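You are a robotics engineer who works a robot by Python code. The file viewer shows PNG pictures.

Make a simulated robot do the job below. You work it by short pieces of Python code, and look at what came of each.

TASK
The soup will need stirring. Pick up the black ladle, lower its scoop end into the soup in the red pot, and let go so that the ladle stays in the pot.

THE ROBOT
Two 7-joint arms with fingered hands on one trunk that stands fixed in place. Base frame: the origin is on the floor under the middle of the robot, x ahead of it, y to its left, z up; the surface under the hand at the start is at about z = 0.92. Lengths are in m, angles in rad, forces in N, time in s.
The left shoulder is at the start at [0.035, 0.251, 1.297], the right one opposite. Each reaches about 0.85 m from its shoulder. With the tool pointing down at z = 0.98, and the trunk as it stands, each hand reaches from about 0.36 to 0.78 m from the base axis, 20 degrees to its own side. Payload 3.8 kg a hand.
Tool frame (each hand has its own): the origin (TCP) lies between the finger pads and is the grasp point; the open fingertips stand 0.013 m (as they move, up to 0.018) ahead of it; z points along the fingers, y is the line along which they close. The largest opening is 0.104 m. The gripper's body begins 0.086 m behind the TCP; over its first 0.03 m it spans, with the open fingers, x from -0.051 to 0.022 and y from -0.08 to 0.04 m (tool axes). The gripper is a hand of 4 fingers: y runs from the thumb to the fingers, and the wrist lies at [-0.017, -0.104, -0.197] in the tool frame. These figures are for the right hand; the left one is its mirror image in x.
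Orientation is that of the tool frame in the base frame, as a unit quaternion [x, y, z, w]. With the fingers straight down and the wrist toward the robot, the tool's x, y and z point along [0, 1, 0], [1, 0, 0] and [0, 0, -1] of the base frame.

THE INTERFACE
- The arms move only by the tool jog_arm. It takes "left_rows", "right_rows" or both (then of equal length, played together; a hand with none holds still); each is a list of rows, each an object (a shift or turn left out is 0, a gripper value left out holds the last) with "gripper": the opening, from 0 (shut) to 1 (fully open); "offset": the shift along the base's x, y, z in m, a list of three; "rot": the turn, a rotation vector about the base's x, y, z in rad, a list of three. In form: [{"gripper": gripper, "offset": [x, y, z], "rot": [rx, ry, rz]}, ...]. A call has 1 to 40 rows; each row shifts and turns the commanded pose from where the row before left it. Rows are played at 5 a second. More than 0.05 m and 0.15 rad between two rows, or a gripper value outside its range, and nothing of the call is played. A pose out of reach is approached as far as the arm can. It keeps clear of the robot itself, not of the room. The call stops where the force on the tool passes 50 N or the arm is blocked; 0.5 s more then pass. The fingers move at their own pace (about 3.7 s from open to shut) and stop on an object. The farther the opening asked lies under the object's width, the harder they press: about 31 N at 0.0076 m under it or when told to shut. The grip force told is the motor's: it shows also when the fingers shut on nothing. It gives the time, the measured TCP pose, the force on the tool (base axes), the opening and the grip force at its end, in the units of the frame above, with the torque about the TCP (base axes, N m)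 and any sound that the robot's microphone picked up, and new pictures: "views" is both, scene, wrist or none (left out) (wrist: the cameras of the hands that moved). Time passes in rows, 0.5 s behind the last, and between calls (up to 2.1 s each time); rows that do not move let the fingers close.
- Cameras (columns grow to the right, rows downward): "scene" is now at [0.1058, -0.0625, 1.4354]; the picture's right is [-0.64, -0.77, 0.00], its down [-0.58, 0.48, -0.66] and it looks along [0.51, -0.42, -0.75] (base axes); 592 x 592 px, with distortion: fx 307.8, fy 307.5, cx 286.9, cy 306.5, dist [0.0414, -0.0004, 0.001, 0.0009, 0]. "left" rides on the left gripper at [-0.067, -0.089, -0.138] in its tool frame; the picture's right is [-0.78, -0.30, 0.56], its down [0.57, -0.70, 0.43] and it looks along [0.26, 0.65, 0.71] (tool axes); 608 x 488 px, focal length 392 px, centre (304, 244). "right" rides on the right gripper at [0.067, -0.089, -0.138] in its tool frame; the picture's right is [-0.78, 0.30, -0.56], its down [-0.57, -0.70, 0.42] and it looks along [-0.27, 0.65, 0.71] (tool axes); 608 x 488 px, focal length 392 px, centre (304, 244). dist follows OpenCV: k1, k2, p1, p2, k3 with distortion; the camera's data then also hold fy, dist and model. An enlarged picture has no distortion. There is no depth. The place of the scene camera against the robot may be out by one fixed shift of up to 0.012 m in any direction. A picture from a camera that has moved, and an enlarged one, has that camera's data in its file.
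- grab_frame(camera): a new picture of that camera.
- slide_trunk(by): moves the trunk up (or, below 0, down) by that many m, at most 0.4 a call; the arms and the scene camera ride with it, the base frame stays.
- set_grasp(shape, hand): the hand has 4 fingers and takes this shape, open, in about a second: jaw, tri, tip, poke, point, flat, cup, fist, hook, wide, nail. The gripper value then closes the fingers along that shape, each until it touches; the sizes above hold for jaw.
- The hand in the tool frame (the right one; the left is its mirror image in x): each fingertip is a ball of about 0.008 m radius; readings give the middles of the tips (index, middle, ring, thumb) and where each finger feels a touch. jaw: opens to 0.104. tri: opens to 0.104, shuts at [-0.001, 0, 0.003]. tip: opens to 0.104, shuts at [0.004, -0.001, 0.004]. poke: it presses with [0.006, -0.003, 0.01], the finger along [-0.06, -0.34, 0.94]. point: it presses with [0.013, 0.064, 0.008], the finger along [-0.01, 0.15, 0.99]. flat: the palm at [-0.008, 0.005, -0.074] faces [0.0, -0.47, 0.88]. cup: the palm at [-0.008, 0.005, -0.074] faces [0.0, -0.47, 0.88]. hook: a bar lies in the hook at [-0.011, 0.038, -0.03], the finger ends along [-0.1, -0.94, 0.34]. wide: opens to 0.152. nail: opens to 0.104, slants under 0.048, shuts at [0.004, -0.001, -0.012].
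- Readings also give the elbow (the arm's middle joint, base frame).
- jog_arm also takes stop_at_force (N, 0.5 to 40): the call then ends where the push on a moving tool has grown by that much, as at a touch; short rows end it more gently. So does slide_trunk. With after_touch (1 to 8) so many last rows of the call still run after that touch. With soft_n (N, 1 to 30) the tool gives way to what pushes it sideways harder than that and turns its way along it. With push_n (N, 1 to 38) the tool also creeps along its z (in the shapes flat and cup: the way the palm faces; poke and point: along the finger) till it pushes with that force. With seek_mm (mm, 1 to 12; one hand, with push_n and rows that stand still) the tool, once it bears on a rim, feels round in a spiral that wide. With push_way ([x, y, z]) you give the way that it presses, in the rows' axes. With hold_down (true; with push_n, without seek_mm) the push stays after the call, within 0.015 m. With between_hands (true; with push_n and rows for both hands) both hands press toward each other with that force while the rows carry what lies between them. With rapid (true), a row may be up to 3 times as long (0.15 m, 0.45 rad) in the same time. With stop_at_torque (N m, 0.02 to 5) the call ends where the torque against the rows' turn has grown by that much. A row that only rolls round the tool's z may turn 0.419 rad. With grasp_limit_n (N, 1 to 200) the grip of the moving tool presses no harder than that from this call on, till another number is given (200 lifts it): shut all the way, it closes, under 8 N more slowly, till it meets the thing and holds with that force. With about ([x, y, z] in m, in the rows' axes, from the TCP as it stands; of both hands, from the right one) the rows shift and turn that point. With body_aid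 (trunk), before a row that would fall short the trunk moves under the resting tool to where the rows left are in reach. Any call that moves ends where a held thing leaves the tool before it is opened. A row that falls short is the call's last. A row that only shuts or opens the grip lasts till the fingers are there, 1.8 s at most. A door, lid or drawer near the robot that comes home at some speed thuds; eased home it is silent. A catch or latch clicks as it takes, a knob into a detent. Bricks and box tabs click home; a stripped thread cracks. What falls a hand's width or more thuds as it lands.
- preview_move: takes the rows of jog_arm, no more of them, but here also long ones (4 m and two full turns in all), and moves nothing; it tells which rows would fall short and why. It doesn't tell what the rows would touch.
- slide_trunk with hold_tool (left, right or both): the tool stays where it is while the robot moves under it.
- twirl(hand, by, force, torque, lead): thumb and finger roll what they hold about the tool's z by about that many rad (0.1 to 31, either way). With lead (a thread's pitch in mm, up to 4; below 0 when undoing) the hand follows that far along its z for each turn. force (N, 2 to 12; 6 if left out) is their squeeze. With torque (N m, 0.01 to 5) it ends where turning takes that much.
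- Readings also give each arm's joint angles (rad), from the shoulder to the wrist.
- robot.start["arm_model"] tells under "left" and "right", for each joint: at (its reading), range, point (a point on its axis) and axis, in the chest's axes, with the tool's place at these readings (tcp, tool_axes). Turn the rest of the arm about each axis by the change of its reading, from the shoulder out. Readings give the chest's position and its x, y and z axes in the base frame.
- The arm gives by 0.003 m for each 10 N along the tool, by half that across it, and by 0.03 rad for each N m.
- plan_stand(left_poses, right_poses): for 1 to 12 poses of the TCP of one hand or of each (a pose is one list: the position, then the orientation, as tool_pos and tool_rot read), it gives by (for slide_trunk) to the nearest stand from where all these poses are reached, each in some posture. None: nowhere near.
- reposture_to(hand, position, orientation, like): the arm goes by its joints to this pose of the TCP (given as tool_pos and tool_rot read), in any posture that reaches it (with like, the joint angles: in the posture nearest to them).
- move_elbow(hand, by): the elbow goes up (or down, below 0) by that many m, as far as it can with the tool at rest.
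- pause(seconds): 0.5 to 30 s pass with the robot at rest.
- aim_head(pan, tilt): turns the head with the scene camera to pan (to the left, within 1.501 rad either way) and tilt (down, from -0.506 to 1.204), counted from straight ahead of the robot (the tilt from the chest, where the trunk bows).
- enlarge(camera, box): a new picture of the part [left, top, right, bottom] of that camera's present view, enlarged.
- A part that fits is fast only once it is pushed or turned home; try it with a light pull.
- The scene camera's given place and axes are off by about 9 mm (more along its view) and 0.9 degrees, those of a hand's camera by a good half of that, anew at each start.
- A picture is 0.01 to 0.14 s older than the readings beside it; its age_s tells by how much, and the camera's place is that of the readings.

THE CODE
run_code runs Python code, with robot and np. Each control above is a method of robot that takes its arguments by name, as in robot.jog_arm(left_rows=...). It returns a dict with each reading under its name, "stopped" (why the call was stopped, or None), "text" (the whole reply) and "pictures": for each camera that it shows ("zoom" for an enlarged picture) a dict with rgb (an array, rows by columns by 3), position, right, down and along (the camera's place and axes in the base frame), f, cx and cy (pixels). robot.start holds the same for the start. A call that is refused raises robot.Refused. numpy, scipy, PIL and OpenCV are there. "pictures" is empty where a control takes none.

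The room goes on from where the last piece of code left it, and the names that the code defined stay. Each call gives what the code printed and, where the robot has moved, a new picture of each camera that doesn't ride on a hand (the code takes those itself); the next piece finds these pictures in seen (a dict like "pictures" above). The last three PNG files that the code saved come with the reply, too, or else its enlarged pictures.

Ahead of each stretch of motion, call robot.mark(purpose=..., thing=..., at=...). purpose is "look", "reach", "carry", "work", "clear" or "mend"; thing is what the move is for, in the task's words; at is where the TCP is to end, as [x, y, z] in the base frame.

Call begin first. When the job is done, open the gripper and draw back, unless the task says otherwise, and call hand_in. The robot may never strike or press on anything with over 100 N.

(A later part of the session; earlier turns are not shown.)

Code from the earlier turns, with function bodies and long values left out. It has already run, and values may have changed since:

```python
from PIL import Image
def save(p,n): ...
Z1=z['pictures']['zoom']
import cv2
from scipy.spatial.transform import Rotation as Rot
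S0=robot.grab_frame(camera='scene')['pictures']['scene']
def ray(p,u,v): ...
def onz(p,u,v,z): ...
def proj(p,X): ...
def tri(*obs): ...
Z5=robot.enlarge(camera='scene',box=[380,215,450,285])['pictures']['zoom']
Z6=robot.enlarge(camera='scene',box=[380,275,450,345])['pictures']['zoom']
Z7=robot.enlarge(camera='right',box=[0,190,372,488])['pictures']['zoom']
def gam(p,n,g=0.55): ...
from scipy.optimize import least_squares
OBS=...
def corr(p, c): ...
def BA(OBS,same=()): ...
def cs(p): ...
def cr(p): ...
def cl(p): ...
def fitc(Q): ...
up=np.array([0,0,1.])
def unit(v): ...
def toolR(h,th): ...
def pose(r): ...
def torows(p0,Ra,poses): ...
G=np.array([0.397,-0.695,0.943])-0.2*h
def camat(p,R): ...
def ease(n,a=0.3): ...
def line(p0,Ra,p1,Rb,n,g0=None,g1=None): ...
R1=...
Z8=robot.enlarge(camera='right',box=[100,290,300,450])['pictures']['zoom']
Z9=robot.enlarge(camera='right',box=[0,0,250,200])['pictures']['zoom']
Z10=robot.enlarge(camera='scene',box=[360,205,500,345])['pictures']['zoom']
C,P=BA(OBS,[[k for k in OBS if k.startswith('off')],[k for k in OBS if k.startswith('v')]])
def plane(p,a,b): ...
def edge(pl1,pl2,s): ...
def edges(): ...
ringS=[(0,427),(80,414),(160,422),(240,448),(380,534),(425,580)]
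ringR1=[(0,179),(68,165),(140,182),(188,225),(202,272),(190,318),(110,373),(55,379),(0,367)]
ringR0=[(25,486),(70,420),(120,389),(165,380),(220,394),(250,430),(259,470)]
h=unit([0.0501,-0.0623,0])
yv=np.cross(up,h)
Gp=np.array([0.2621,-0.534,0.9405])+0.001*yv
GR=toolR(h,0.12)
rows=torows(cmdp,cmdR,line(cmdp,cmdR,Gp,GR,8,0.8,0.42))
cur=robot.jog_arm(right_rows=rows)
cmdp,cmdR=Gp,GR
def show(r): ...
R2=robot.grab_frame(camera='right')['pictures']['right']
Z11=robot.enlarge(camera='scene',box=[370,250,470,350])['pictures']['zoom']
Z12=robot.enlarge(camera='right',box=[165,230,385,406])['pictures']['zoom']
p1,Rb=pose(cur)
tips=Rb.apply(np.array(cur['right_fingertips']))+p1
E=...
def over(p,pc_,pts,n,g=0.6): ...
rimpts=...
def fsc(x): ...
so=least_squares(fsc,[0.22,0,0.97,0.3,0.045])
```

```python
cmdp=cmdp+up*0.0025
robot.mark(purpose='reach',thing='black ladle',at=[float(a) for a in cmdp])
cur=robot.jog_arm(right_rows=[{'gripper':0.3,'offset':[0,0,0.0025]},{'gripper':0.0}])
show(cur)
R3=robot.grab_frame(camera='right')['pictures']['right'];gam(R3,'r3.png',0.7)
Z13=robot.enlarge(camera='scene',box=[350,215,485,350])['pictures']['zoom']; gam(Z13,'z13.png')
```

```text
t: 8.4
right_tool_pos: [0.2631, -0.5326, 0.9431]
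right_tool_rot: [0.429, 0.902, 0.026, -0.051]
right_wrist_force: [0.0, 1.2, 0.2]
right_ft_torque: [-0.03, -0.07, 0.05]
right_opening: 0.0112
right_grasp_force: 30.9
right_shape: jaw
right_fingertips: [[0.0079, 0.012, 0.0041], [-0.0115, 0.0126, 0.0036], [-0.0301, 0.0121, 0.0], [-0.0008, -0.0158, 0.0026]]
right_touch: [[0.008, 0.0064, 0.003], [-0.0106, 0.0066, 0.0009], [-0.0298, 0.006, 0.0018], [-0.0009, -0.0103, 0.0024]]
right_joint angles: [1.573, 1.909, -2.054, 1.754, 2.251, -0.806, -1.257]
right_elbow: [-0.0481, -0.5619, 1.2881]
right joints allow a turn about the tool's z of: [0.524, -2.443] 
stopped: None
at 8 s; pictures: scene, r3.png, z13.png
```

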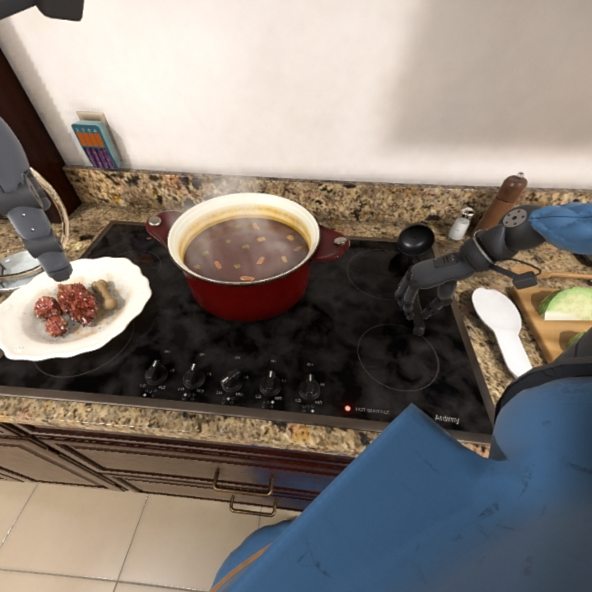

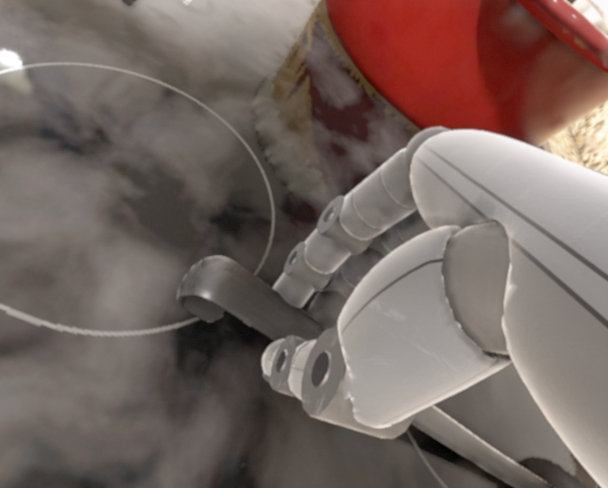

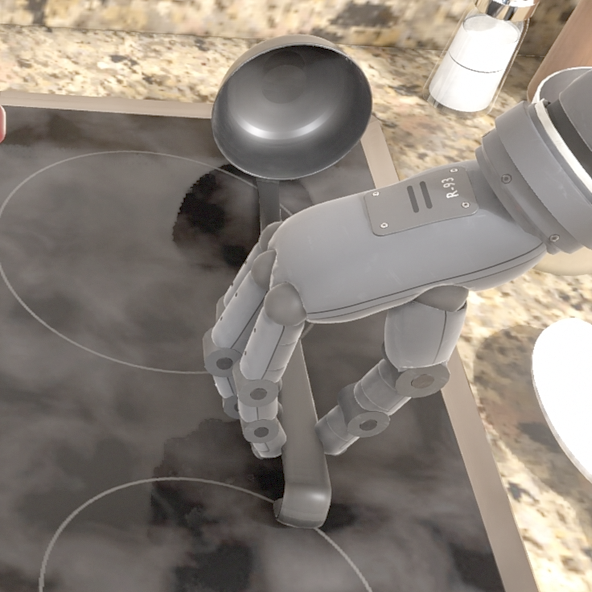

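```python
gp,gR=pose(cur)
# ladle model in the tool frame
sc=Gp+h*so.x[0]+yv*so.x[1];sc[2]=so.x[2];sn=-h*np.cos(so.x[3])+up*np.sin(so.x[3]);sr=so.x[4]
e2=np.cross(sn,yv)
ring=np.array([sc+sr*(np.cos(a)*yv+np.sin(a)*e2) for a in np.linspace(0,2*np.pi,16,endpoint=False)])
LM=gR.inv().apply(np.r_[ring,E]-gp);scT=gR.inv().apply(sc-gp);print(scT)
T2=cmdp+up*0.11-h*0.01
rows=torows(cmdp,cmdR,line(cmdp,cmdR,T2,cmdR,7))
robot.mark(purpose='carry',thing='black ladle',at=[0.468,-0.192,1.105])
cur=robot.jog_arm(right_rows=rows);cmdp=T2;show(cur)
p1,Rb=pose(cur)
R4=robot.grab_frame(camera='right')['pictures']['right'];gam(R4,'r4.png',0.7)
Z14=robot.enlarge(camera='scene',box=[360,140,530,310])['pictures']['zoom']; over(Z14,cs(Z14),Rb.apply(LM)+p1,'z14.png')
```

```text
[-0.2157 -0.003  -0.0483]
t: 10.4
right_tool_pos: [0.2564, -0.5251, 1.053]
right_tool_rot: [0.429, 0.901, 0.027, -0.053]
right_wrist_force: [0.3, 0.2, 0.0]
right_ft_torque: [0.05, 0.0, -0.02]
right_opening: 0.0001
right_grasp_force: 21.1
right_shape: jaw
right_fingertips: [[0.007, 0.0025, 0.0026], [-0.011, 0.0042, 0.0039], [-0.0298, 0.0047, -0.0005], [-0.0015, -0.003, 0.0009]]
right_touch: [[0.0174, 0.0188, -0.0251], -, [-0.0333, 0.0061, -0.0084], [-0.0035, -0.0053, -0.0234]]
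right_joint angles: [1.539, 2.054, -1.681, 1.913, 2.159, -1.073, -0.995]
right_elbow: [-0.0872, -0.5526, 1.3024]
right joints allow a turn about the tool's z of: [2.793, -1.92]
stopped in row 7 (right hand): the held thing left the tool; the commanded pose is now the measured one 
stopped: stopped in row 7 (right hand): the held thing left the tool; the commanded pose is now the measured one
at 10 s; pictures: scene, r4.png, z14.png
```

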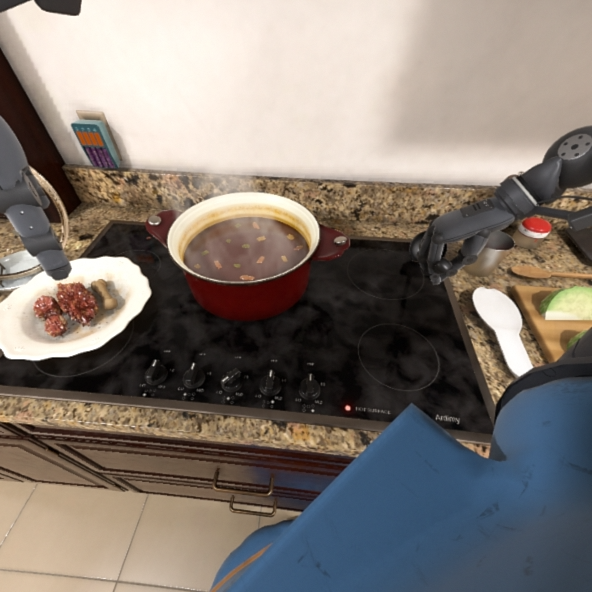

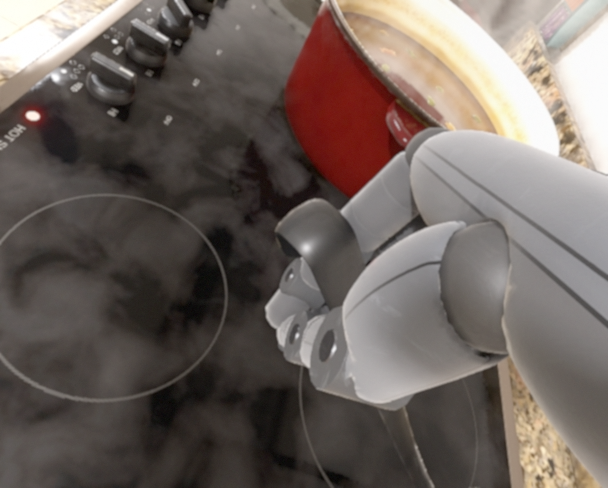

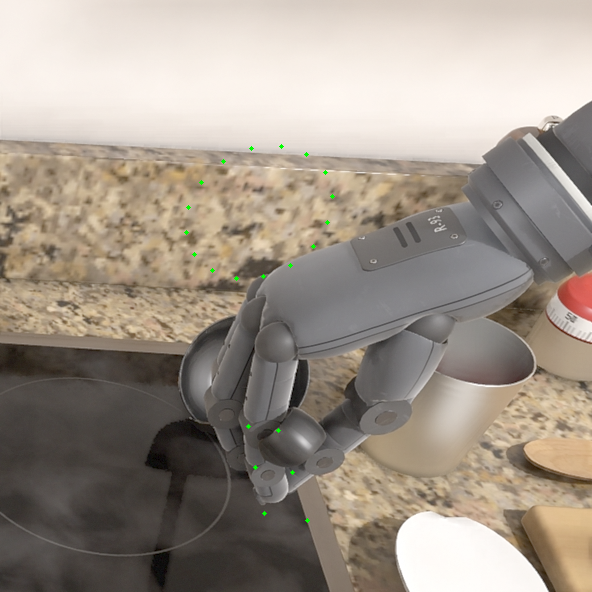

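```python
Z15=robot.enlarge(camera='scene',box=[385,205,485,305])['pictures']['zoom']; gam(Z15,'z15.png',0.5)
Z16=robot.enlarge(camera='right',box=[200,180,584,488])['pictures']['zoom']; gam(Z16,'z16.png',0.55)
L1=robot.grab_frame(camera='left')
print(L1['text'])
```

```text
taken
at 10 s; pictures: z15.png, z16.png
```

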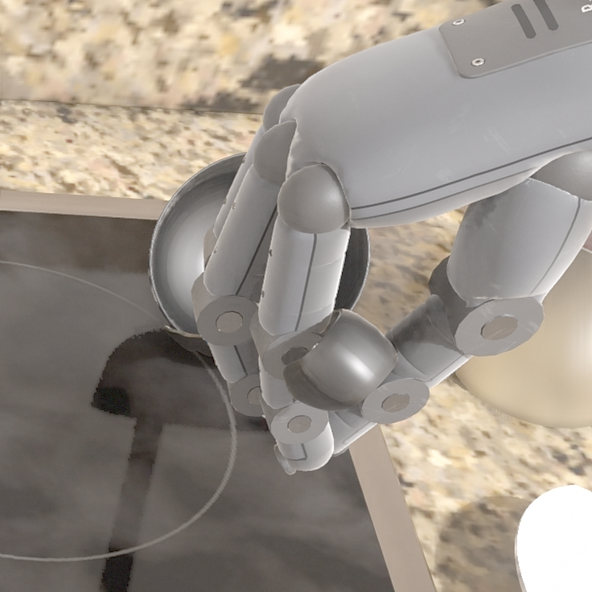

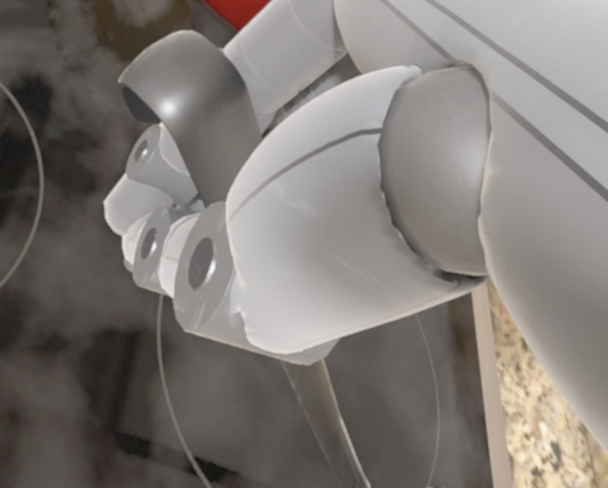

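```python
p1,Rb=pose(cur)
def sy(X): X=np.array(X); return np.array([(X-Gp)@h,(X-Gp)@yv,X[2]])
print('tcp',sy(p1))
for z in (0.96,0.965,0.97,0.98):
    c=onz(cs(Z15),260,247,z);print('scoop',sy(c),'R',110/Z15['f']*((c-cs(Z15)['position'])@cs(Z15)['along']))
hk=tri((cs(Z15),345,357),(cr(Z16),172,72));print('hook',sy(hk[0]),hk[1])
for t in ([0.0174, 0.0188, -0.0251],[-0.0333, 0.0061, -0.0084],[-0.0035, -0.0053, -0.0234]): print(sy(Rb.apply(t)+p1))
# scoop depth from the first pictures: inner bottom disc centre on the axis
o,d=ray(cs(Z5),288,160)
A=np.stack([d,sn],1);t=np.linalg.lstsq(A,sc-o,rcond=None)[0];print('depth',t[1],o+d*t[0]-(sc-sn*t[1]))
for dep,n in ((0.042,'m1.png'),):
    pts=[sc+sr*np.cos(b)*(np.cos(a)*yv+np.sin(a)*e2)-sn*dep*np.sin(b) for a in np.linspace(0,2*np.pi,24,endpoint=False) for b in np.linspace(0,1.5,7)]
    over(Z5,cs(Z5),np.array(pts),n)
    over(R1,cr(R1),np.array(pts),'m2.png')
```

```text
tcp [-0.0105  0.0001  1.053 ]
scoop [ 0.2086 -0.0325  0.96  ] R 0.045403937801001736
scoop [ 0.2015 -0.0303  0.965 ] R 0.04492324746846367
scoop [ 0.1945 -0.0281  0.97  ] R 0.04444255713592561
scoop [ 0.1803 -0.0237  0.98  ] R 0.043481176470849495
hook [-0.0326  0.0092  1.0981] [0.0001, 0.0001]
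[-0.0249  0.0188  1.08  ]
[0.0235 0.0064 1.0574]
[-0.0042 -0.0052  1.0758]
depth 0.038769781960684556 [-0.0002 -0.0001  0.0001]
at 10 s; pictures: m1.png, m2.png
```

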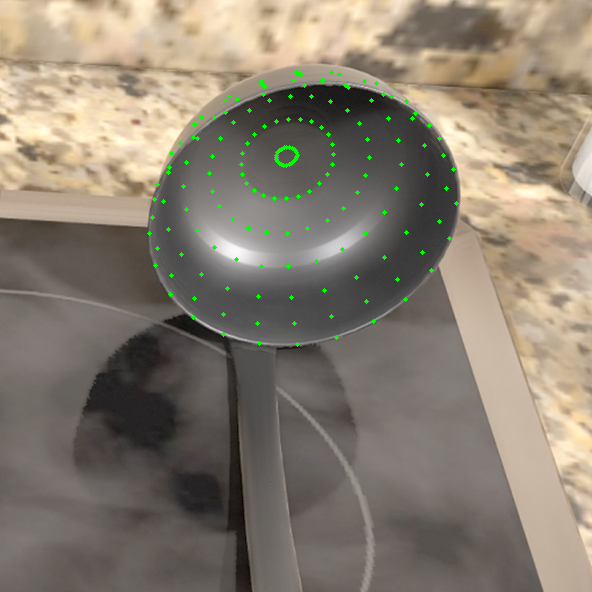

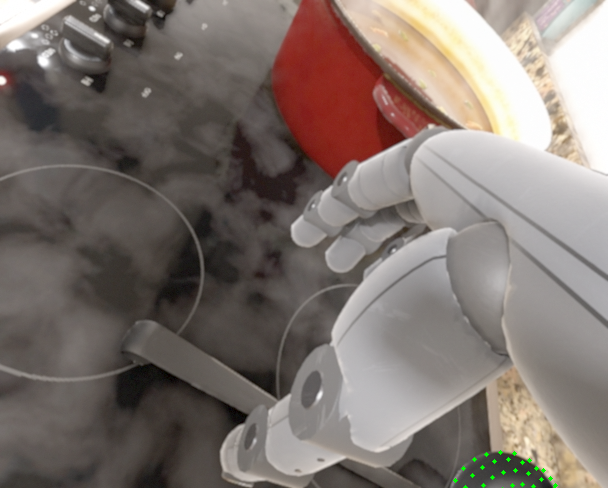

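```python
cmdp,cmdR=pose(cur)
def W(s_,y_,z_): X=Gp+h*s_+yv*y_; return np.array([X[0],X[1],z_])
ps=[]
a0=np.radians(29.5);L=0.234;a1=np.arcsin(np.sin(a0)-(1.053-0.943)/L)
for t in ease(10):
    a=a0+(a1-a0)*t
    ps.append((W(-0.0105-L*(np.cos(a)-np.cos(a0))-0.03*(a0-a),0,1.053+L*(np.sin(a)-np.sin(a0))),toolR(h,0.12+0.14*t)))
print(sy(ps[-1][0]))
rows=torows(cmdp,cmdR,ps)
pv=robot.preview_move(right_rows=rows);print(pv['text'])
if 'every row is in reach' in pv['text']:
    robot.mark(purpose='mend',thing='black ladle',at=[float(a) for a in ps[-1][0]])
    cur=robot.jog_arm(right_rows=rows);cmdp,cmdR=ps[-1];show(cur)
    R5=robot.grab_frame(camera='right')['pictures']['right'];gam(R5,'r5.png',0.7)
    Z17=robot.enlarge(camera='scene',box=[345,215,505,375])['pictures']['zoom']; gam(Z17,'z17.png')
```

```text
[-0.0556  0.      0.943 ]
every row is in reach
right fingertips at the last pose, as now bent (base frame): [[0.226, -0.483, 0.942], [0.237, -0.496, 0.937], [0.25, -0.51, 0.936], [0.227, -0.494, 0.942]]
t: 12.9
right_tool_pos: [0.2281, -0.4899, 0.9431]
right_tool_rot: [0.43, 0.894, 0.056, -0.117]
right_wrist_force: [0.1, -0.9, 0.1]
right_ft_torque: [0.01, 0.02, -0.01]
right_opening: 0.0001
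right_grasp_force: 13.9
right_shape: jaw
right_fingertips: [[0.0064, 0.0035, 0.0041], [-0.0105, 0.003, 0.0032], [-0.0287, 0.0013, 0.0001], [-0.0015, -0.003, 0.0009]]
right_joint angles: [1.531, 1.96, -2.061, 1.857, 2.269, -0.845, -1.18]
right_elbow: [-0.065, -0.5601, 1.288]
right joints allow a turn about the tool's z of: [0.524, -2.443] 
stopped: None
at 13 s; pictures: scene, r5.png, z17.png
```

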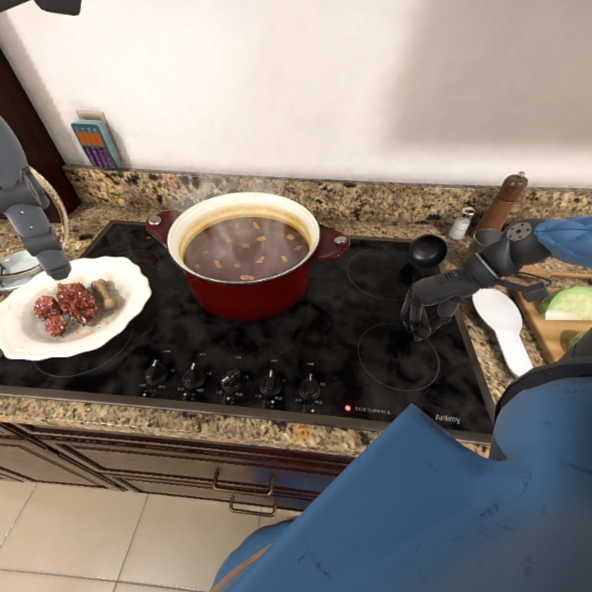

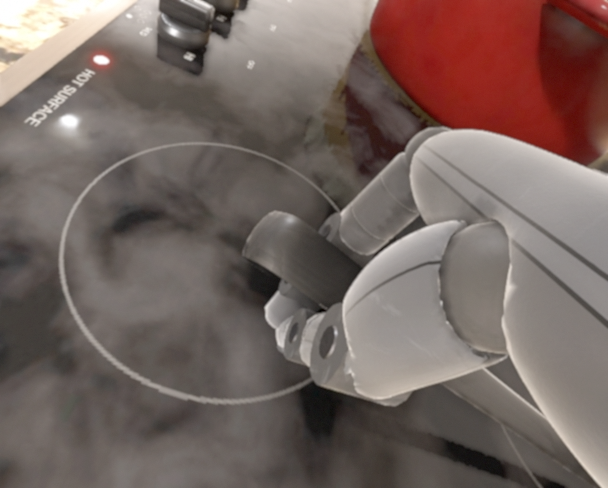

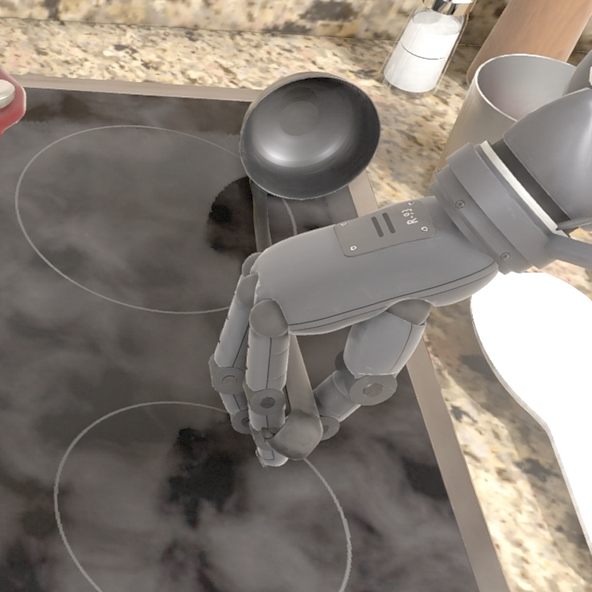

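```python
T3=cmdp+h*0.035+up*0.001
ps=[(cmdp+(T3-cmdp)*t,cmdR,0.5*(i+1)/9) for i,t in enumerate(ease(9))]
robot.mark(purpose='mend',thing='black ladle',at=[float(a) for a in T3])
cur=robot.jog_arm(right_rows=torows(cmdp,cmdR,ps));cmdp=T3;show(cur)
R6=robot.grab_frame(camera='right')['pictures']['right'];gam(R6,'r6.png',0.7)
Z18=robot.enlarge(camera='scene',box=[345,215,505,375])['pictures']['zoom']; gam(Z18,'z18.png')
```

```text
t: 15.7
right_tool_pos: [0.2502, -0.5184, 0.9428]
right_tool_rot: [0.43, 0.894, 0.056, -0.117]
right_wrist_force: [0.0, 0.1, -0.6]
right_ft_torque: [0.02, -0.02, 0.02]
right_opening: 0.051
right_grasp_force: 0.0
right_shape: jaw
right_fingertips: [[0.01, 0.0337, 0.0048], [-0.0112, 0.0342, 0.0046], [-0.0318, 0.0343, 0.0], [0.0003, -0.0342, 0.0032]]
right_joint angles: [1.564, 1.885, -2.063, 1.717, 2.33, -0.908, -1.227]
right_elbow: [-0.0375, -0.5669, 1.2835]
right joints allow a turn about the tool's z of: [0.698, -2.269] 
stopped: None
at 16 s; pictures: scene, r6.png, z18.png
```

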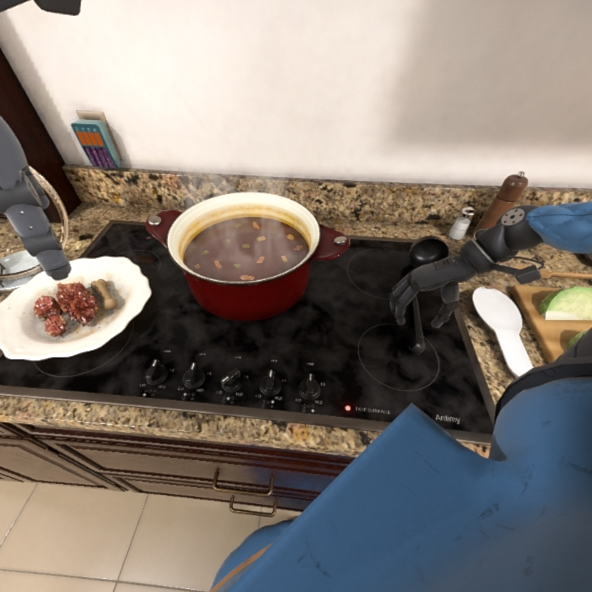

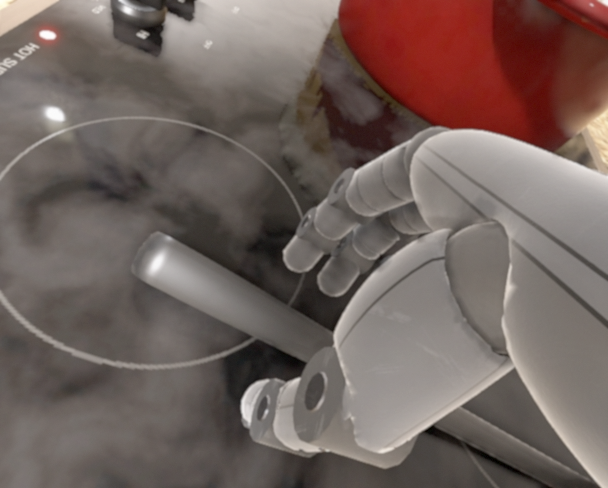

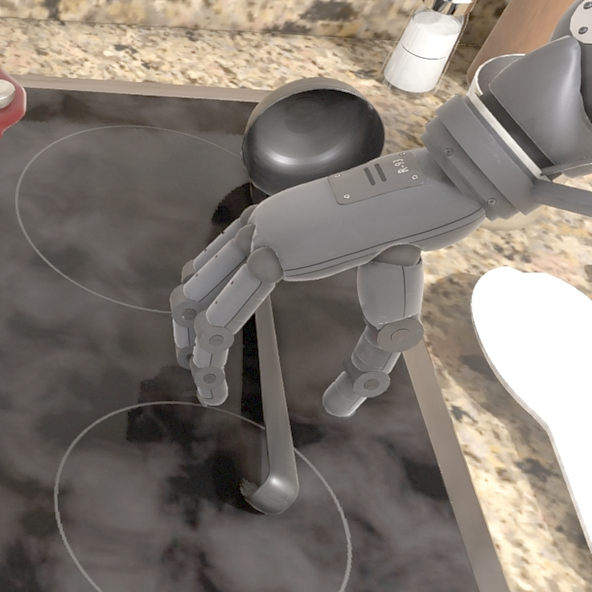

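```python
Z19=robot.enlarge(camera='scene',box=[380,285,455,360])['pictures']['zoom']; gam(Z19,'z19.png')
Z20=robot.enlarge(camera='scene',box=[390,220,465,295])['pictures']['zoom']; gam(Z20,'z20.png')
Z21=robot.enlarge(camera='right',box=[110,200,370,408])['pictures']['zoom']; gam(Z21,'z21.png')
```

```text
at 16 s; pictures: z19.png, z20.png, z21.png
```

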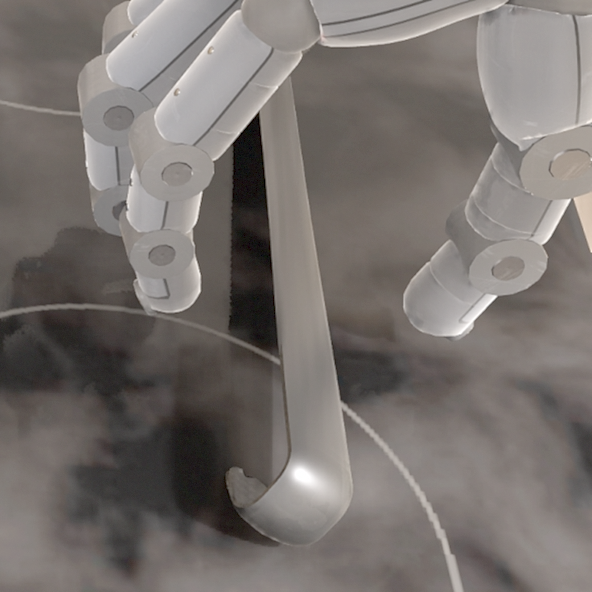

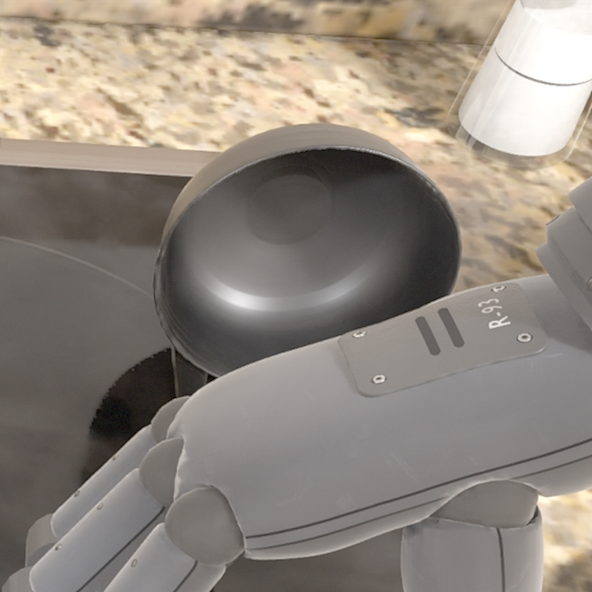

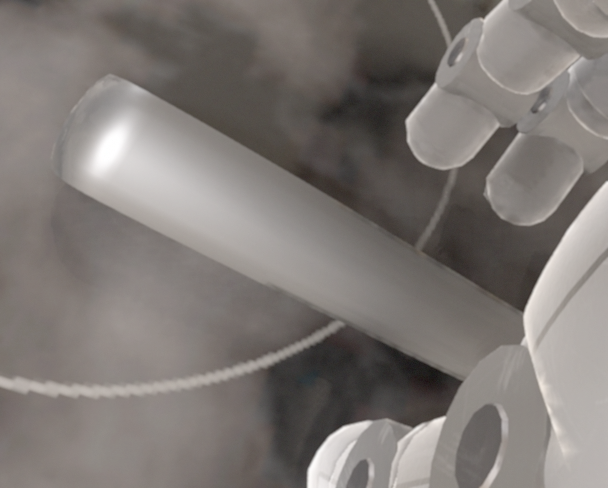

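```python
p1,Rb=pose(cur);tips=Rb.apply(np.array(cur['right_fingertips']))+p1
print(proj(cs(Z19),tips),proj(cr(Z21),tips))
print('tcp',sy(p1))
def edge2(pl1,pl2,s): return np.linalg.solve(np.array([pl1[0],pl2[0],h]),[pl1[1],pl2[1],h@Gp+s])
for s_ in (-0.08,-0.05,-0.02,0.01):
    a=edge2(plane(cs(Z19),(260,115),(291,440)),plane(cr(Z21),(150,92),(520,313)),s_)
    b=edge2(plane(cs(Z19),(291,82),(347,440)),plane(cr(Z21),(100,202),(455,377)),s_)
    d=sy(a)-sy(b)
    print(s_,sy(a),sy(b),sy((a+b)/2),np.linalg.norm(a-b).round(4),np.degrees(np.arctan2(d[2],d[1])).round(1))
rimpts2=[(157,290),(172,235),(215,183),(270,155),(320,147),(380,154),(430,180),(458,228),(456,275),(175,345),(210,372)]
def fsc2(x):
    c=W(x[0],x[1],x[2]); n=unit(-h+up*x[3]+yv*x[4]); r=[]
    for u,v in rimpts2:
        o,d=ray(cs(Z20),u,v);X=o+d*((c-o)@n)/(d@n);r.append(np.linalg.norm(X-c)-sr)
    r.append((x[2]-0.966)*0.1)
    return r
s2=least_squares(fsc2,[0.18,-0.03,0.966,0.1,0]);print(s2.x,np.abs(s2.fun).max())
print('neck',sy(onz(cs(Z20),191,362,0.935)))
for u,v in ((433,250),(455,310),(480,385)): print('frame inner',sy(onz(cs(S0),u,v,0.922)))
print('frame',[sy(onz(cs(Z1),u,v,0.922)) for u,v in ((366,165),(383,150),(430,370),(455,370))])
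print('cup',[sy(onz(cs(Z1),u,v,0.92)) for u,v in ((478,238),(490,265),(545,286))],[sy(onz(cs(Z1),522,130,z)) for z in (1.0,1.02)])
```

```text
[[162.2707 291.762 ]
 [153.3549 244.2235]
 [150.8399 187.2676]
 [433.3906 310.3437]] [[443.107  133.5338]
 [521.8383 187.9113]
 [607.2892 232.603 ]
 [367.1325 472.1681]]
tcp [-0.0196 -0.0005  0.9428]
-0.08 [-0.08    0.0061  0.9484] [-0.08   -0.0116  0.9383] [-0.08   -0.0028  0.9433] 0.0204 29.9
-0.05 [-0.05    0.0053  0.9446] [-0.05   -0.011   0.9358] [-0.05   -0.0028  0.9402] 0.0186 28.4
-0.02 [-0.02    0.0046  0.9409] [-0.02   -0.0104  0.9333] [-0.02   -0.0029  0.9371] 0.0167 26.7
0.01 [0.01   0.0038 0.9371] [ 0.01   -0.0098  0.9309] [ 0.01  -0.003  0.934] 0.0149 24.5
[ 0.1721 -0.0287  0.9641  0.1459 -0.0124] 0.0004701129291394199
neck [ 0.1594 -0.0037  0.935 ]
frame inner [ 0.2527 -0.0604  0.922 ]
frame inner [ 0.0473 -0.0881  0.922 ]
frame inner [-0.1292 -0.1061  0.922 ]
frame [array([ 0.2672, -0.0598,  0.922 ]), array([ 0.2868, -0.0726,  0.922 ]), array([ 0.079 , -0.0792,  0.922 ]), array([ 0.0821, -0.0932,  0.922 ])]
cup [array([ 0.2079, -0.124 ,  0.92  ]), array([ 0.1827, -0.1276,  0.92  ]), array([ 0.17  , -0.1577,  0.92  ])] [array([ 0.2109, -0.1169,  1.    ]), array([ 0.1799, -0.1034,  1.02  ])]
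at 16 s; pictures: none, as the robot has not moved
```

```python
def toolR2(h_,th,ro): return toolR(h_,th)*Rot.from_rotvec([ro,0,0])
R4t=toolR2(h,0.12,0.38);T4=W(-0.018,-0.003,0.9405)-R4t.apply([0,-0.001,0.0035]);print(sy(T4))
ps=[(cmdp,cmdR,0.44)]+line(cmdp,cmdR,T4,R4t,6)
gs=[0.44,0.39,0.34,0.29,0.25,0.22,0.19]
ps=[(a[0],a[1],g) for a,g in zip(ps,gs)]+[(T4,R4t,0.0)]
for a,b,g in ps:
    y_=g*0.052+0.0085; print((b.apply([[0.009,y_,0.0045],[-0.011,y_,0.004],[-0.032,y_,0],[0,-y_,0.003]])+a)[:,2]-0.008)
rows=torows(cmdp,cmdR,ps);rows[-1]={'gripper':0.0}
pv=robot.preview_move(right_rows=rows);print(pv['text'])
# the later way, only previewed
later=[(T4,R4t),(W(-0.02,0.0,1.05),toolR2(h,0.6,0.38)),(W(0.0,0.0,1.14),toolR2(h,1.15,0.38)),(W(-0.02,0.05,1.30),toolR2(h,1.2,0.38)),(W(-0.08,0.374,1.30),toolR2(h,1.2,0.38)),(W(-0.14,0.374,1.135),toolR2(h,1.15,0.38))]
print(robot.preview_move(right_rows=torows(cmdp,cmdR,later))['text'])
```

```text
[-0.0177 -0.0008  0.9434]
[0.934  0.9293 0.9278 0.9331]
[0.9331 0.9286 0.9273 0.9338]
[0.9309 0.9269 0.9262 0.9355]
[0.9286 0.9253 0.9252 0.9372]
[0.9268 0.9241 0.9246 0.9386]
[0.9255 0.9234 0.9244 0.9395]
[0.9255 0.9236 0.9248 0.9394]
[0.9292 0.9272 0.9284 0.9357]
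every row is in reach
right fingertips at the last pose, as now bent (base frame): [[0.267, -0.492, 0.928], [0.28, -0.508, 0.926], [0.295, -0.524, 0.927], [0.226, -0.542, 0.953]]
right hand would fall short: row 3, 4, 5 (row 3: joint 6 at its end (1 is at the shoulder); short by 0.02 m and 0.122 rad; another posture of the arm reaches the last pose; with body_aid the robot looks for a place from which the rows are in reach)
right fingertips at the last pose, as now bent (base frame): [[0.478, -0.156, 1.137], [0.483, -0.163, 1.118], [0.492, -0.172, 1.101], [0.446, -0.218, 1.139]]
at 16 s; pictures: scene
```

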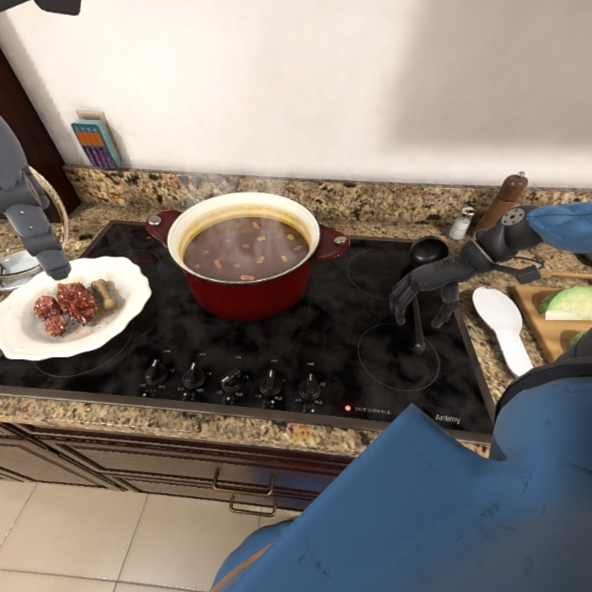

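```python
def hz(a): return Rot.from_rotvec([0,0,a]).apply(h)
PC=np.array([0.585,-0.336,0.])
for yaw,ro in ((0,0),(-0.3,0.38),(-0.5,0.38),(-0.7,0.38),(-0.7,0.7)):
    later=[(T4,R4t),(W(-0.03,0.01,1.05),toolR2(hz(yaw*0.3),0.6,0.38)),(W(-0.01,0.04,1.14),toolR2(hz(yaw),1.15,min(ro,0.38))),(W(-0.02,0.08,1.29),toolR2(hz(yaw),1.2,min(ro,.38))),(PC-hz(yaw)*0.12+up*1.29,toolR2(hz(yaw),1.2,ro)),(PC-hz(yaw)*0.19+up*1.135,toolR2(hz(yaw),1.15,ro))]
    print(yaw,ro,robot.preview_move(right_rows=torows(cmdp,cmdR,later))['text'].split('\n')[0])
```

```text
0 0 every row is in reach
-0.3 0.38 every row is in reach
-0.5 0.38 every row is in reach
-0.7 0.38 every row is in reach
-0.7 0.7 every row is in reach
at 16 s; pictures: scene
```

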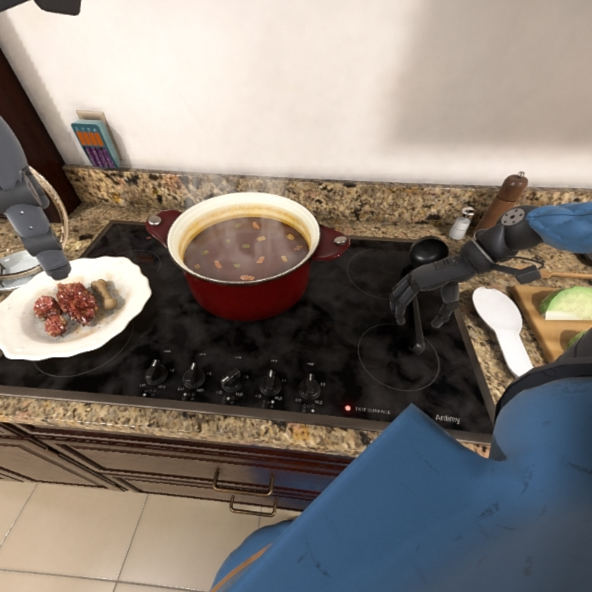

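```python
robot.mark(purpose='mend',thing='black ladle',at=[float(a) for a in T4])
cur=robot.jog_arm(right_rows=rows);cmdp,cmdR=T4,R4t;show(cur)
R7=robot.grab_frame(camera='right')['pictures']['right'];gam(R7,'r7.png',0.7)
Z22=robot.enlarge(camera='scene',box=[345,215,505,375])['pictures']['zoom']; gam(Z22,'z22.png')
```

```text
t: 18.7
right_tool_pos: [0.2512, -0.519, 0.9438]
right_tool_rot: [0.413, 0.889, -0.144, -0.134]
right_wrist_force: [-0.1, -0.7, 2.1]
right_ft_torque: [0.01, 0.04, 0.05]
right_opening: 0.0104
right_grasp_force: 5.0
right_shape: jaw
right_fingertips: [[0.0087, 0.011, 0.0029], [-0.0107, 0.0123, 0.0028], [-0.03, 0.0102, 0.0014], [-0.0002, -0.0097, 0.0022]]
right_touch: [[0.0086, 0.0048, 0.0029], -, [-0.0305, 0.0044, 0.0019], [0.0004, -0.004, 0.0073]]
right_joint angles: [1.388, 1.801, -1.82, 1.908, 1.749, -0.96, -0.688]
right_elbow: [-0.0113, -0.5706, 1.2979]
right joints allow a turn about the tool's z of: [2.967, -2.793] 
stopped: None
at 19 s; pictures: scene, r7.png, z22.png
```

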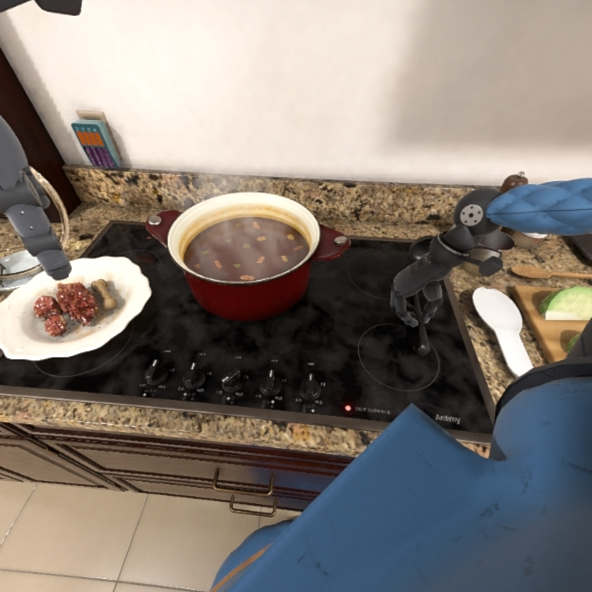

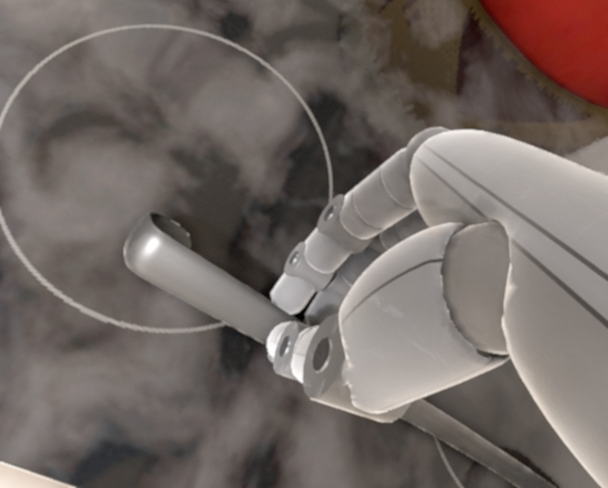

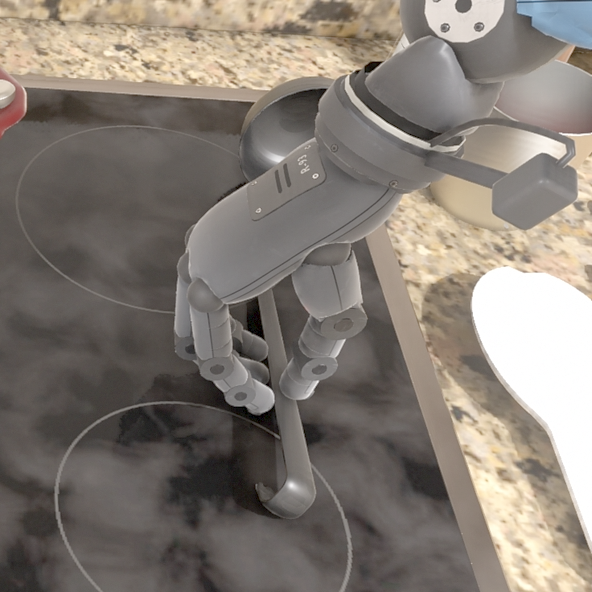

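```python
cur=robot.pause(seconds=0.6);show(cur)
Z23=robot.enlarge(camera='scene',box=[380,285,455,360])['pictures']['zoom']; gam(Z23,'z23.png')
Z24=robot.enlarge(camera='right',box=[110,190,370,398])['pictures']['zoom']; gam(Z24,'z24.png')
```

```text
t: 19.3
right_tool_pos: [0.2511, -0.519, 0.9438]
right_tool_rot: [0.413, 0.889, -0.144, -0.134]
right_wrist_force: [0.7, -0.6, 2.4]
right_mean force: [0.29, 0.24, 1.89]
right_ft_torque: [0.0, 0.05, 0.04]
right_opening: 0.0103
right_grasp_force: 4.9
right_shape: jaw
right_fingertips: [[0.008, 0.0106, 0.0034], [-0.0117, 0.0127, 0.0027], [-0.0305, 0.01, -0.0001], [-0.0002, -0.0097, 0.0022]]
right_touch: [[0.0082, 0.004, 0.003], -, [-0.0297, 0.0049, 0.0017], [0.0004, -0.0038, 0.0075]]
right_joint angles: [1.388, 1.801, -1.82, 1.908, 1.749, -0.962, -0.688]
right_elbow: [-0.0113, -0.5706, 1.2979] 
stopped: None
at 19 s; pictures: scene, z23.png, z24.png
```

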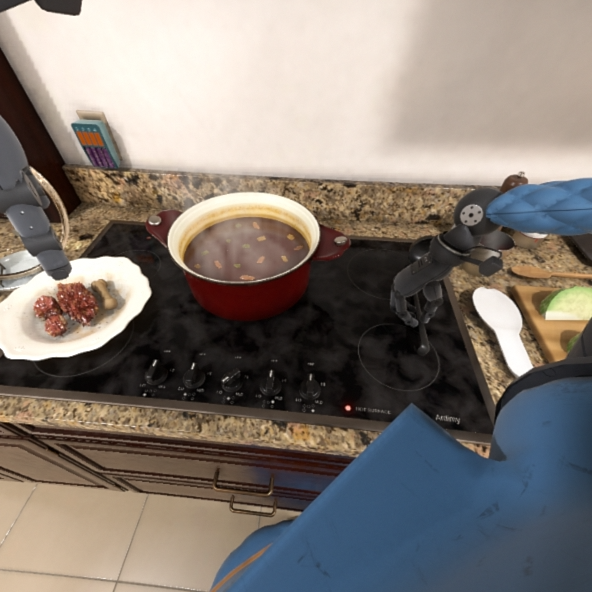

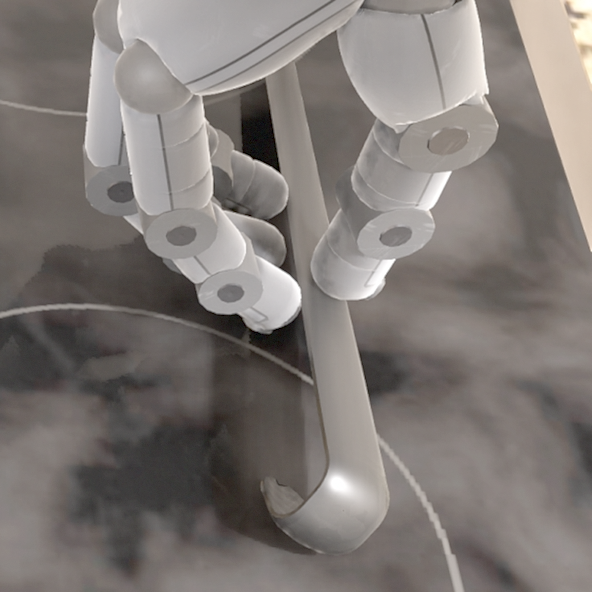

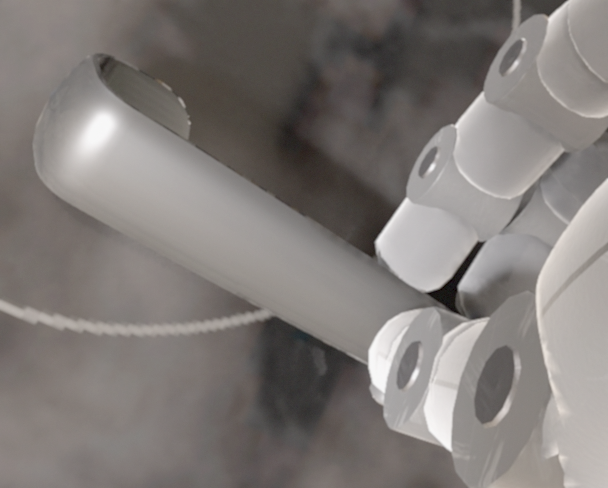

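```python
p1,Rb=pose(cur);tips=Rb.apply(np.array(cur['right_fingertips']))+p1
print(proj(cs(Z23),tips),proj(cr(Z24),tips))
print('tips',[sy(t) for t in tips])
print('touch',[sy(Rb.apply(t)+p1) for t in ([0.0084,0.0044,0.003],[-0.030,0.0047,0.0018],[0.0004,-0.0039,0.0074])])
for s_ in (-0.08,-0.05,-0.02,0.01):
    a=edge2(plane(cs(Z23),(267,90),(325,450)),plane(cr(Z24),(190,142),(378,262)),s_)
    b=edge2(plane(cs(Z23),(296,70),(381,450)),plane(cr(Z24),(80,211),(365,361)),s_)
    d=sy(a)-sy(b)
    print(s_,sy(a),sy(b),sy((a+b)/2),np.linalg.norm(a-b).round(4),np.degrees(np.arctan2(d[2],d[1])).round(1))
ringR7=[(140,25),(50,50),(4,105),(0,200),(50,283),(130,326),(200,329),(330,180),(312,115),(240,48)]
c0,r0,_=fitc(np.array([onz(cr(R1),u,v,0.921) for u,v in ringR1]));print(c0,r0)
for z in (0.918,0.921,0.924): 
    c,r_,e=fitc(np.array([onz(cr(R7),u,v,z) for u,v in ringR7]))
    print(z,c,r_,e,np.array([np.linalg.norm(onz(cs(Z23),u,v,z)[:2]-c)-r_ for u,v in ((0,315),(90,306),(200,326),(300,374),(390,452),(450,560))]))
```

```text
[[258.5429 306.3079]
 [243.4139 253.5129]
 [247.462  197.3656]
 [340.1692 272.7127]] [[412.6341 236.8633]
 [497.1496 281.8873]
 [574.5605 339.2251]
 [415.4693 350.0708]]
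tips [array([-0.0274,  0.0084,  0.9377]), array([-0.0078,  0.0106,  0.9353]), array([0.0113, 0.0092, 0.9366]), array([-0.0182, -0.01  ,  0.9453])]
touch [array([-0.0275,  0.0028,  0.9404]), array([0.0108, 0.0036, 0.9368]), array([-0.0196, -0.0065,  0.9385])]
-0.08 [-0.08   -0.0013  0.9492] [-0.08   -0.0193  0.9396] [-0.08   -0.0103  0.9444] 0.0204 28.1
-0.05 [-0.05   -0.0007  0.946 ] [-0.05   -0.0172  0.9376] [-0.05   -0.0089  0.9418] 0.0186 27.0
-0.02 [-0.02   -0.      0.9429] [-0.02   -0.0151  0.9356] [-0.02   -0.0076  0.9392] 0.0167 25.7
0.01 [0.01   0.0006 0.9397] [ 0.01   -0.013   0.9336] [ 0.01   -0.0062  0.9367] 0.0149 24.1
[ 0.2278 -0.4364] 0.0749
0.918 [ 0.2299 -0.434 ] 0.0767 0.0009 [0.0007 0.0023 0.0035 0.0039 0.0036 0.0022]
0.921 [ 0.2294 -0.4351] 0.0755 0.0009 [-0.0002  0.0006  0.0012  0.0013  0.0013  0.0006]
0.924 [ 0.229  -0.4363] 0.0743 0.0009 [-0.0009 -0.0011 -0.0011 -0.0013 -0.0011 -0.001 ]
at 19 s; pictures: none, as the robot has not moved
```

```python
def midpose(s_,y_,z_,yaw,pit,ro):
    R=toolR2(hz(yaw),pit,ro);return W(s_,y_,z_)-R.apply([0,0.0003,0.003]),R
print('now mid',sy(cmdp+cmdR.apply([0,0.0003,0.003])),sy(p1+Rb.apply([0,0.0003,0.003])))
wp=[(-0.022,-0.0015,0.9402,0.015,0.13,0.42),(-0.028,-0.003,0.9400,0.035,0.145,0.48),(-0.033,-0.005,0.9403,0.05,0.155,0.54),(-0.036,-0.0075,0.9407,0.06,0.16,0.58),(-0.036,-0.0095,0.9407,0.06,0.16,0.58)]
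ps=[midpose(*w)+(0.125,) for w in wp]+[midpose(-0.036,-0.009,0.9398,0.06,0.16,0.58)+(0.0,)]
for a,b,g in ps:
    y_=max(g*0.052+0.008,0.011); print([sy(q)[1:] for q in b.apply([[0.008,y_,0.0036],[-0.011,y_+.0005,0.0036],[-0.031,y_,0],[0,-y_,0.003]])+a])
rows=[{'gripper':0.125}]+torows(cmdp,cmdR,ps)+[{'gripper':0.0}]*3
pv=robot.preview_move(right_rows=rows);print(pv['text'])
if 'every row is in reach' in pv['text']:
    robot.mark(purpose='mend',thing='black ladle',at=[float(a) for a in ps[-1][0]])
    cur=robot.jog_arm(right_rows=rows);cmdp,cmdR=ps[-1][:2];show(cur)
    Z25=robot.enlarge(camera='scene',box=[345,215,505,375])['pictures']['zoom']; gam(Z25,'z25.png')
    Z26=robot.enlarge(camera='right',box=[110,190,370,398])['pictures']['zoom']; gam(Z26,'z26.png')
    R8=robot.grab_frame(camera='right')['pictures']['right'];gam(R8,'r8.png',0.7)
```

```text
now mid [-0.018  -0.0016  0.9405] [-0.0189 -0.001   0.9409]
[array([0.0111, 0.935 ]), array([0.0118, 0.9323]), array([0.0131, 0.9332]), array([-0.015 ,  0.9462])]
[array([0.009 , 0.9341]), array([0.0101, 0.9312]), array([0.012 , 0.9317]), array([-0.0161,  0.9468])]
[array([0.0064, 0.9338]), array([0.0078, 0.9306]), array([0.0102, 0.9308]), array([-0.0176,  0.9478])]
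[array([0.0035, 0.9338]), array([0.005 , 0.9305]), array([0.0078, 0.9306]), array([-0.0198,  0.9487])]
[array([0.0015, 0.9338]), array([0.003 , 0.9305]), array([0.0058, 0.9306]), array([-0.0218,  0.9487])]
[array([-0.0009,  0.9348]), array([0.0006, 0.9315]), array([0.0034, 0.9315]), array([-0.0184,  0.9459])]
every row is in reach
right fingertips at the last pose, as now bent (base frame): [[0.233, -0.499, 0.936], [0.247, -0.511, 0.931], [0.26, -0.526, 0.932], [0.228, -0.517, 0.946]]
t: 21.8
right_tool_pos: [0.2341, -0.5105, 0.9432]
right_tool_rot: [0.365, 0.883, -0.231, -0.186]
right_wrist_force: [-1.8, -0.4, 3.9]
right_mean force: [-0.18, -0.11, 1.38]
right_ft_torque: [0.0, -0.01, 0.02]
right_opening: 0.0003
right_grasp_force: 31.1
right_shape: jaw
right_fingertips: [[0.0071, 0.0066, 0.0039], [-0.0106, 0.006, 0.0028], [-0.0302, 0.0062, -0.0004], [-0.0011, -0.0066, 0.0029]]
right_touch: [[0.0073, 0.0015, 0.0032], [-0.0109, 0.0006, 0.0017], [-0.0302, 0.0005, -0.0005], [-0.0014, -0.0018, 0.0035]]
right_joint angles: [1.347, 1.716, -1.777, 1.948, 1.611, -1.145, -0.552]
right_elbow: [0.0184, -0.5723, 1.2942]
right joints allow a turn about the tool's z of: [2.967, -2.793] 
stopped: None
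at 22 s; pictures: scene, z25.png, z26.png, r8.png
```

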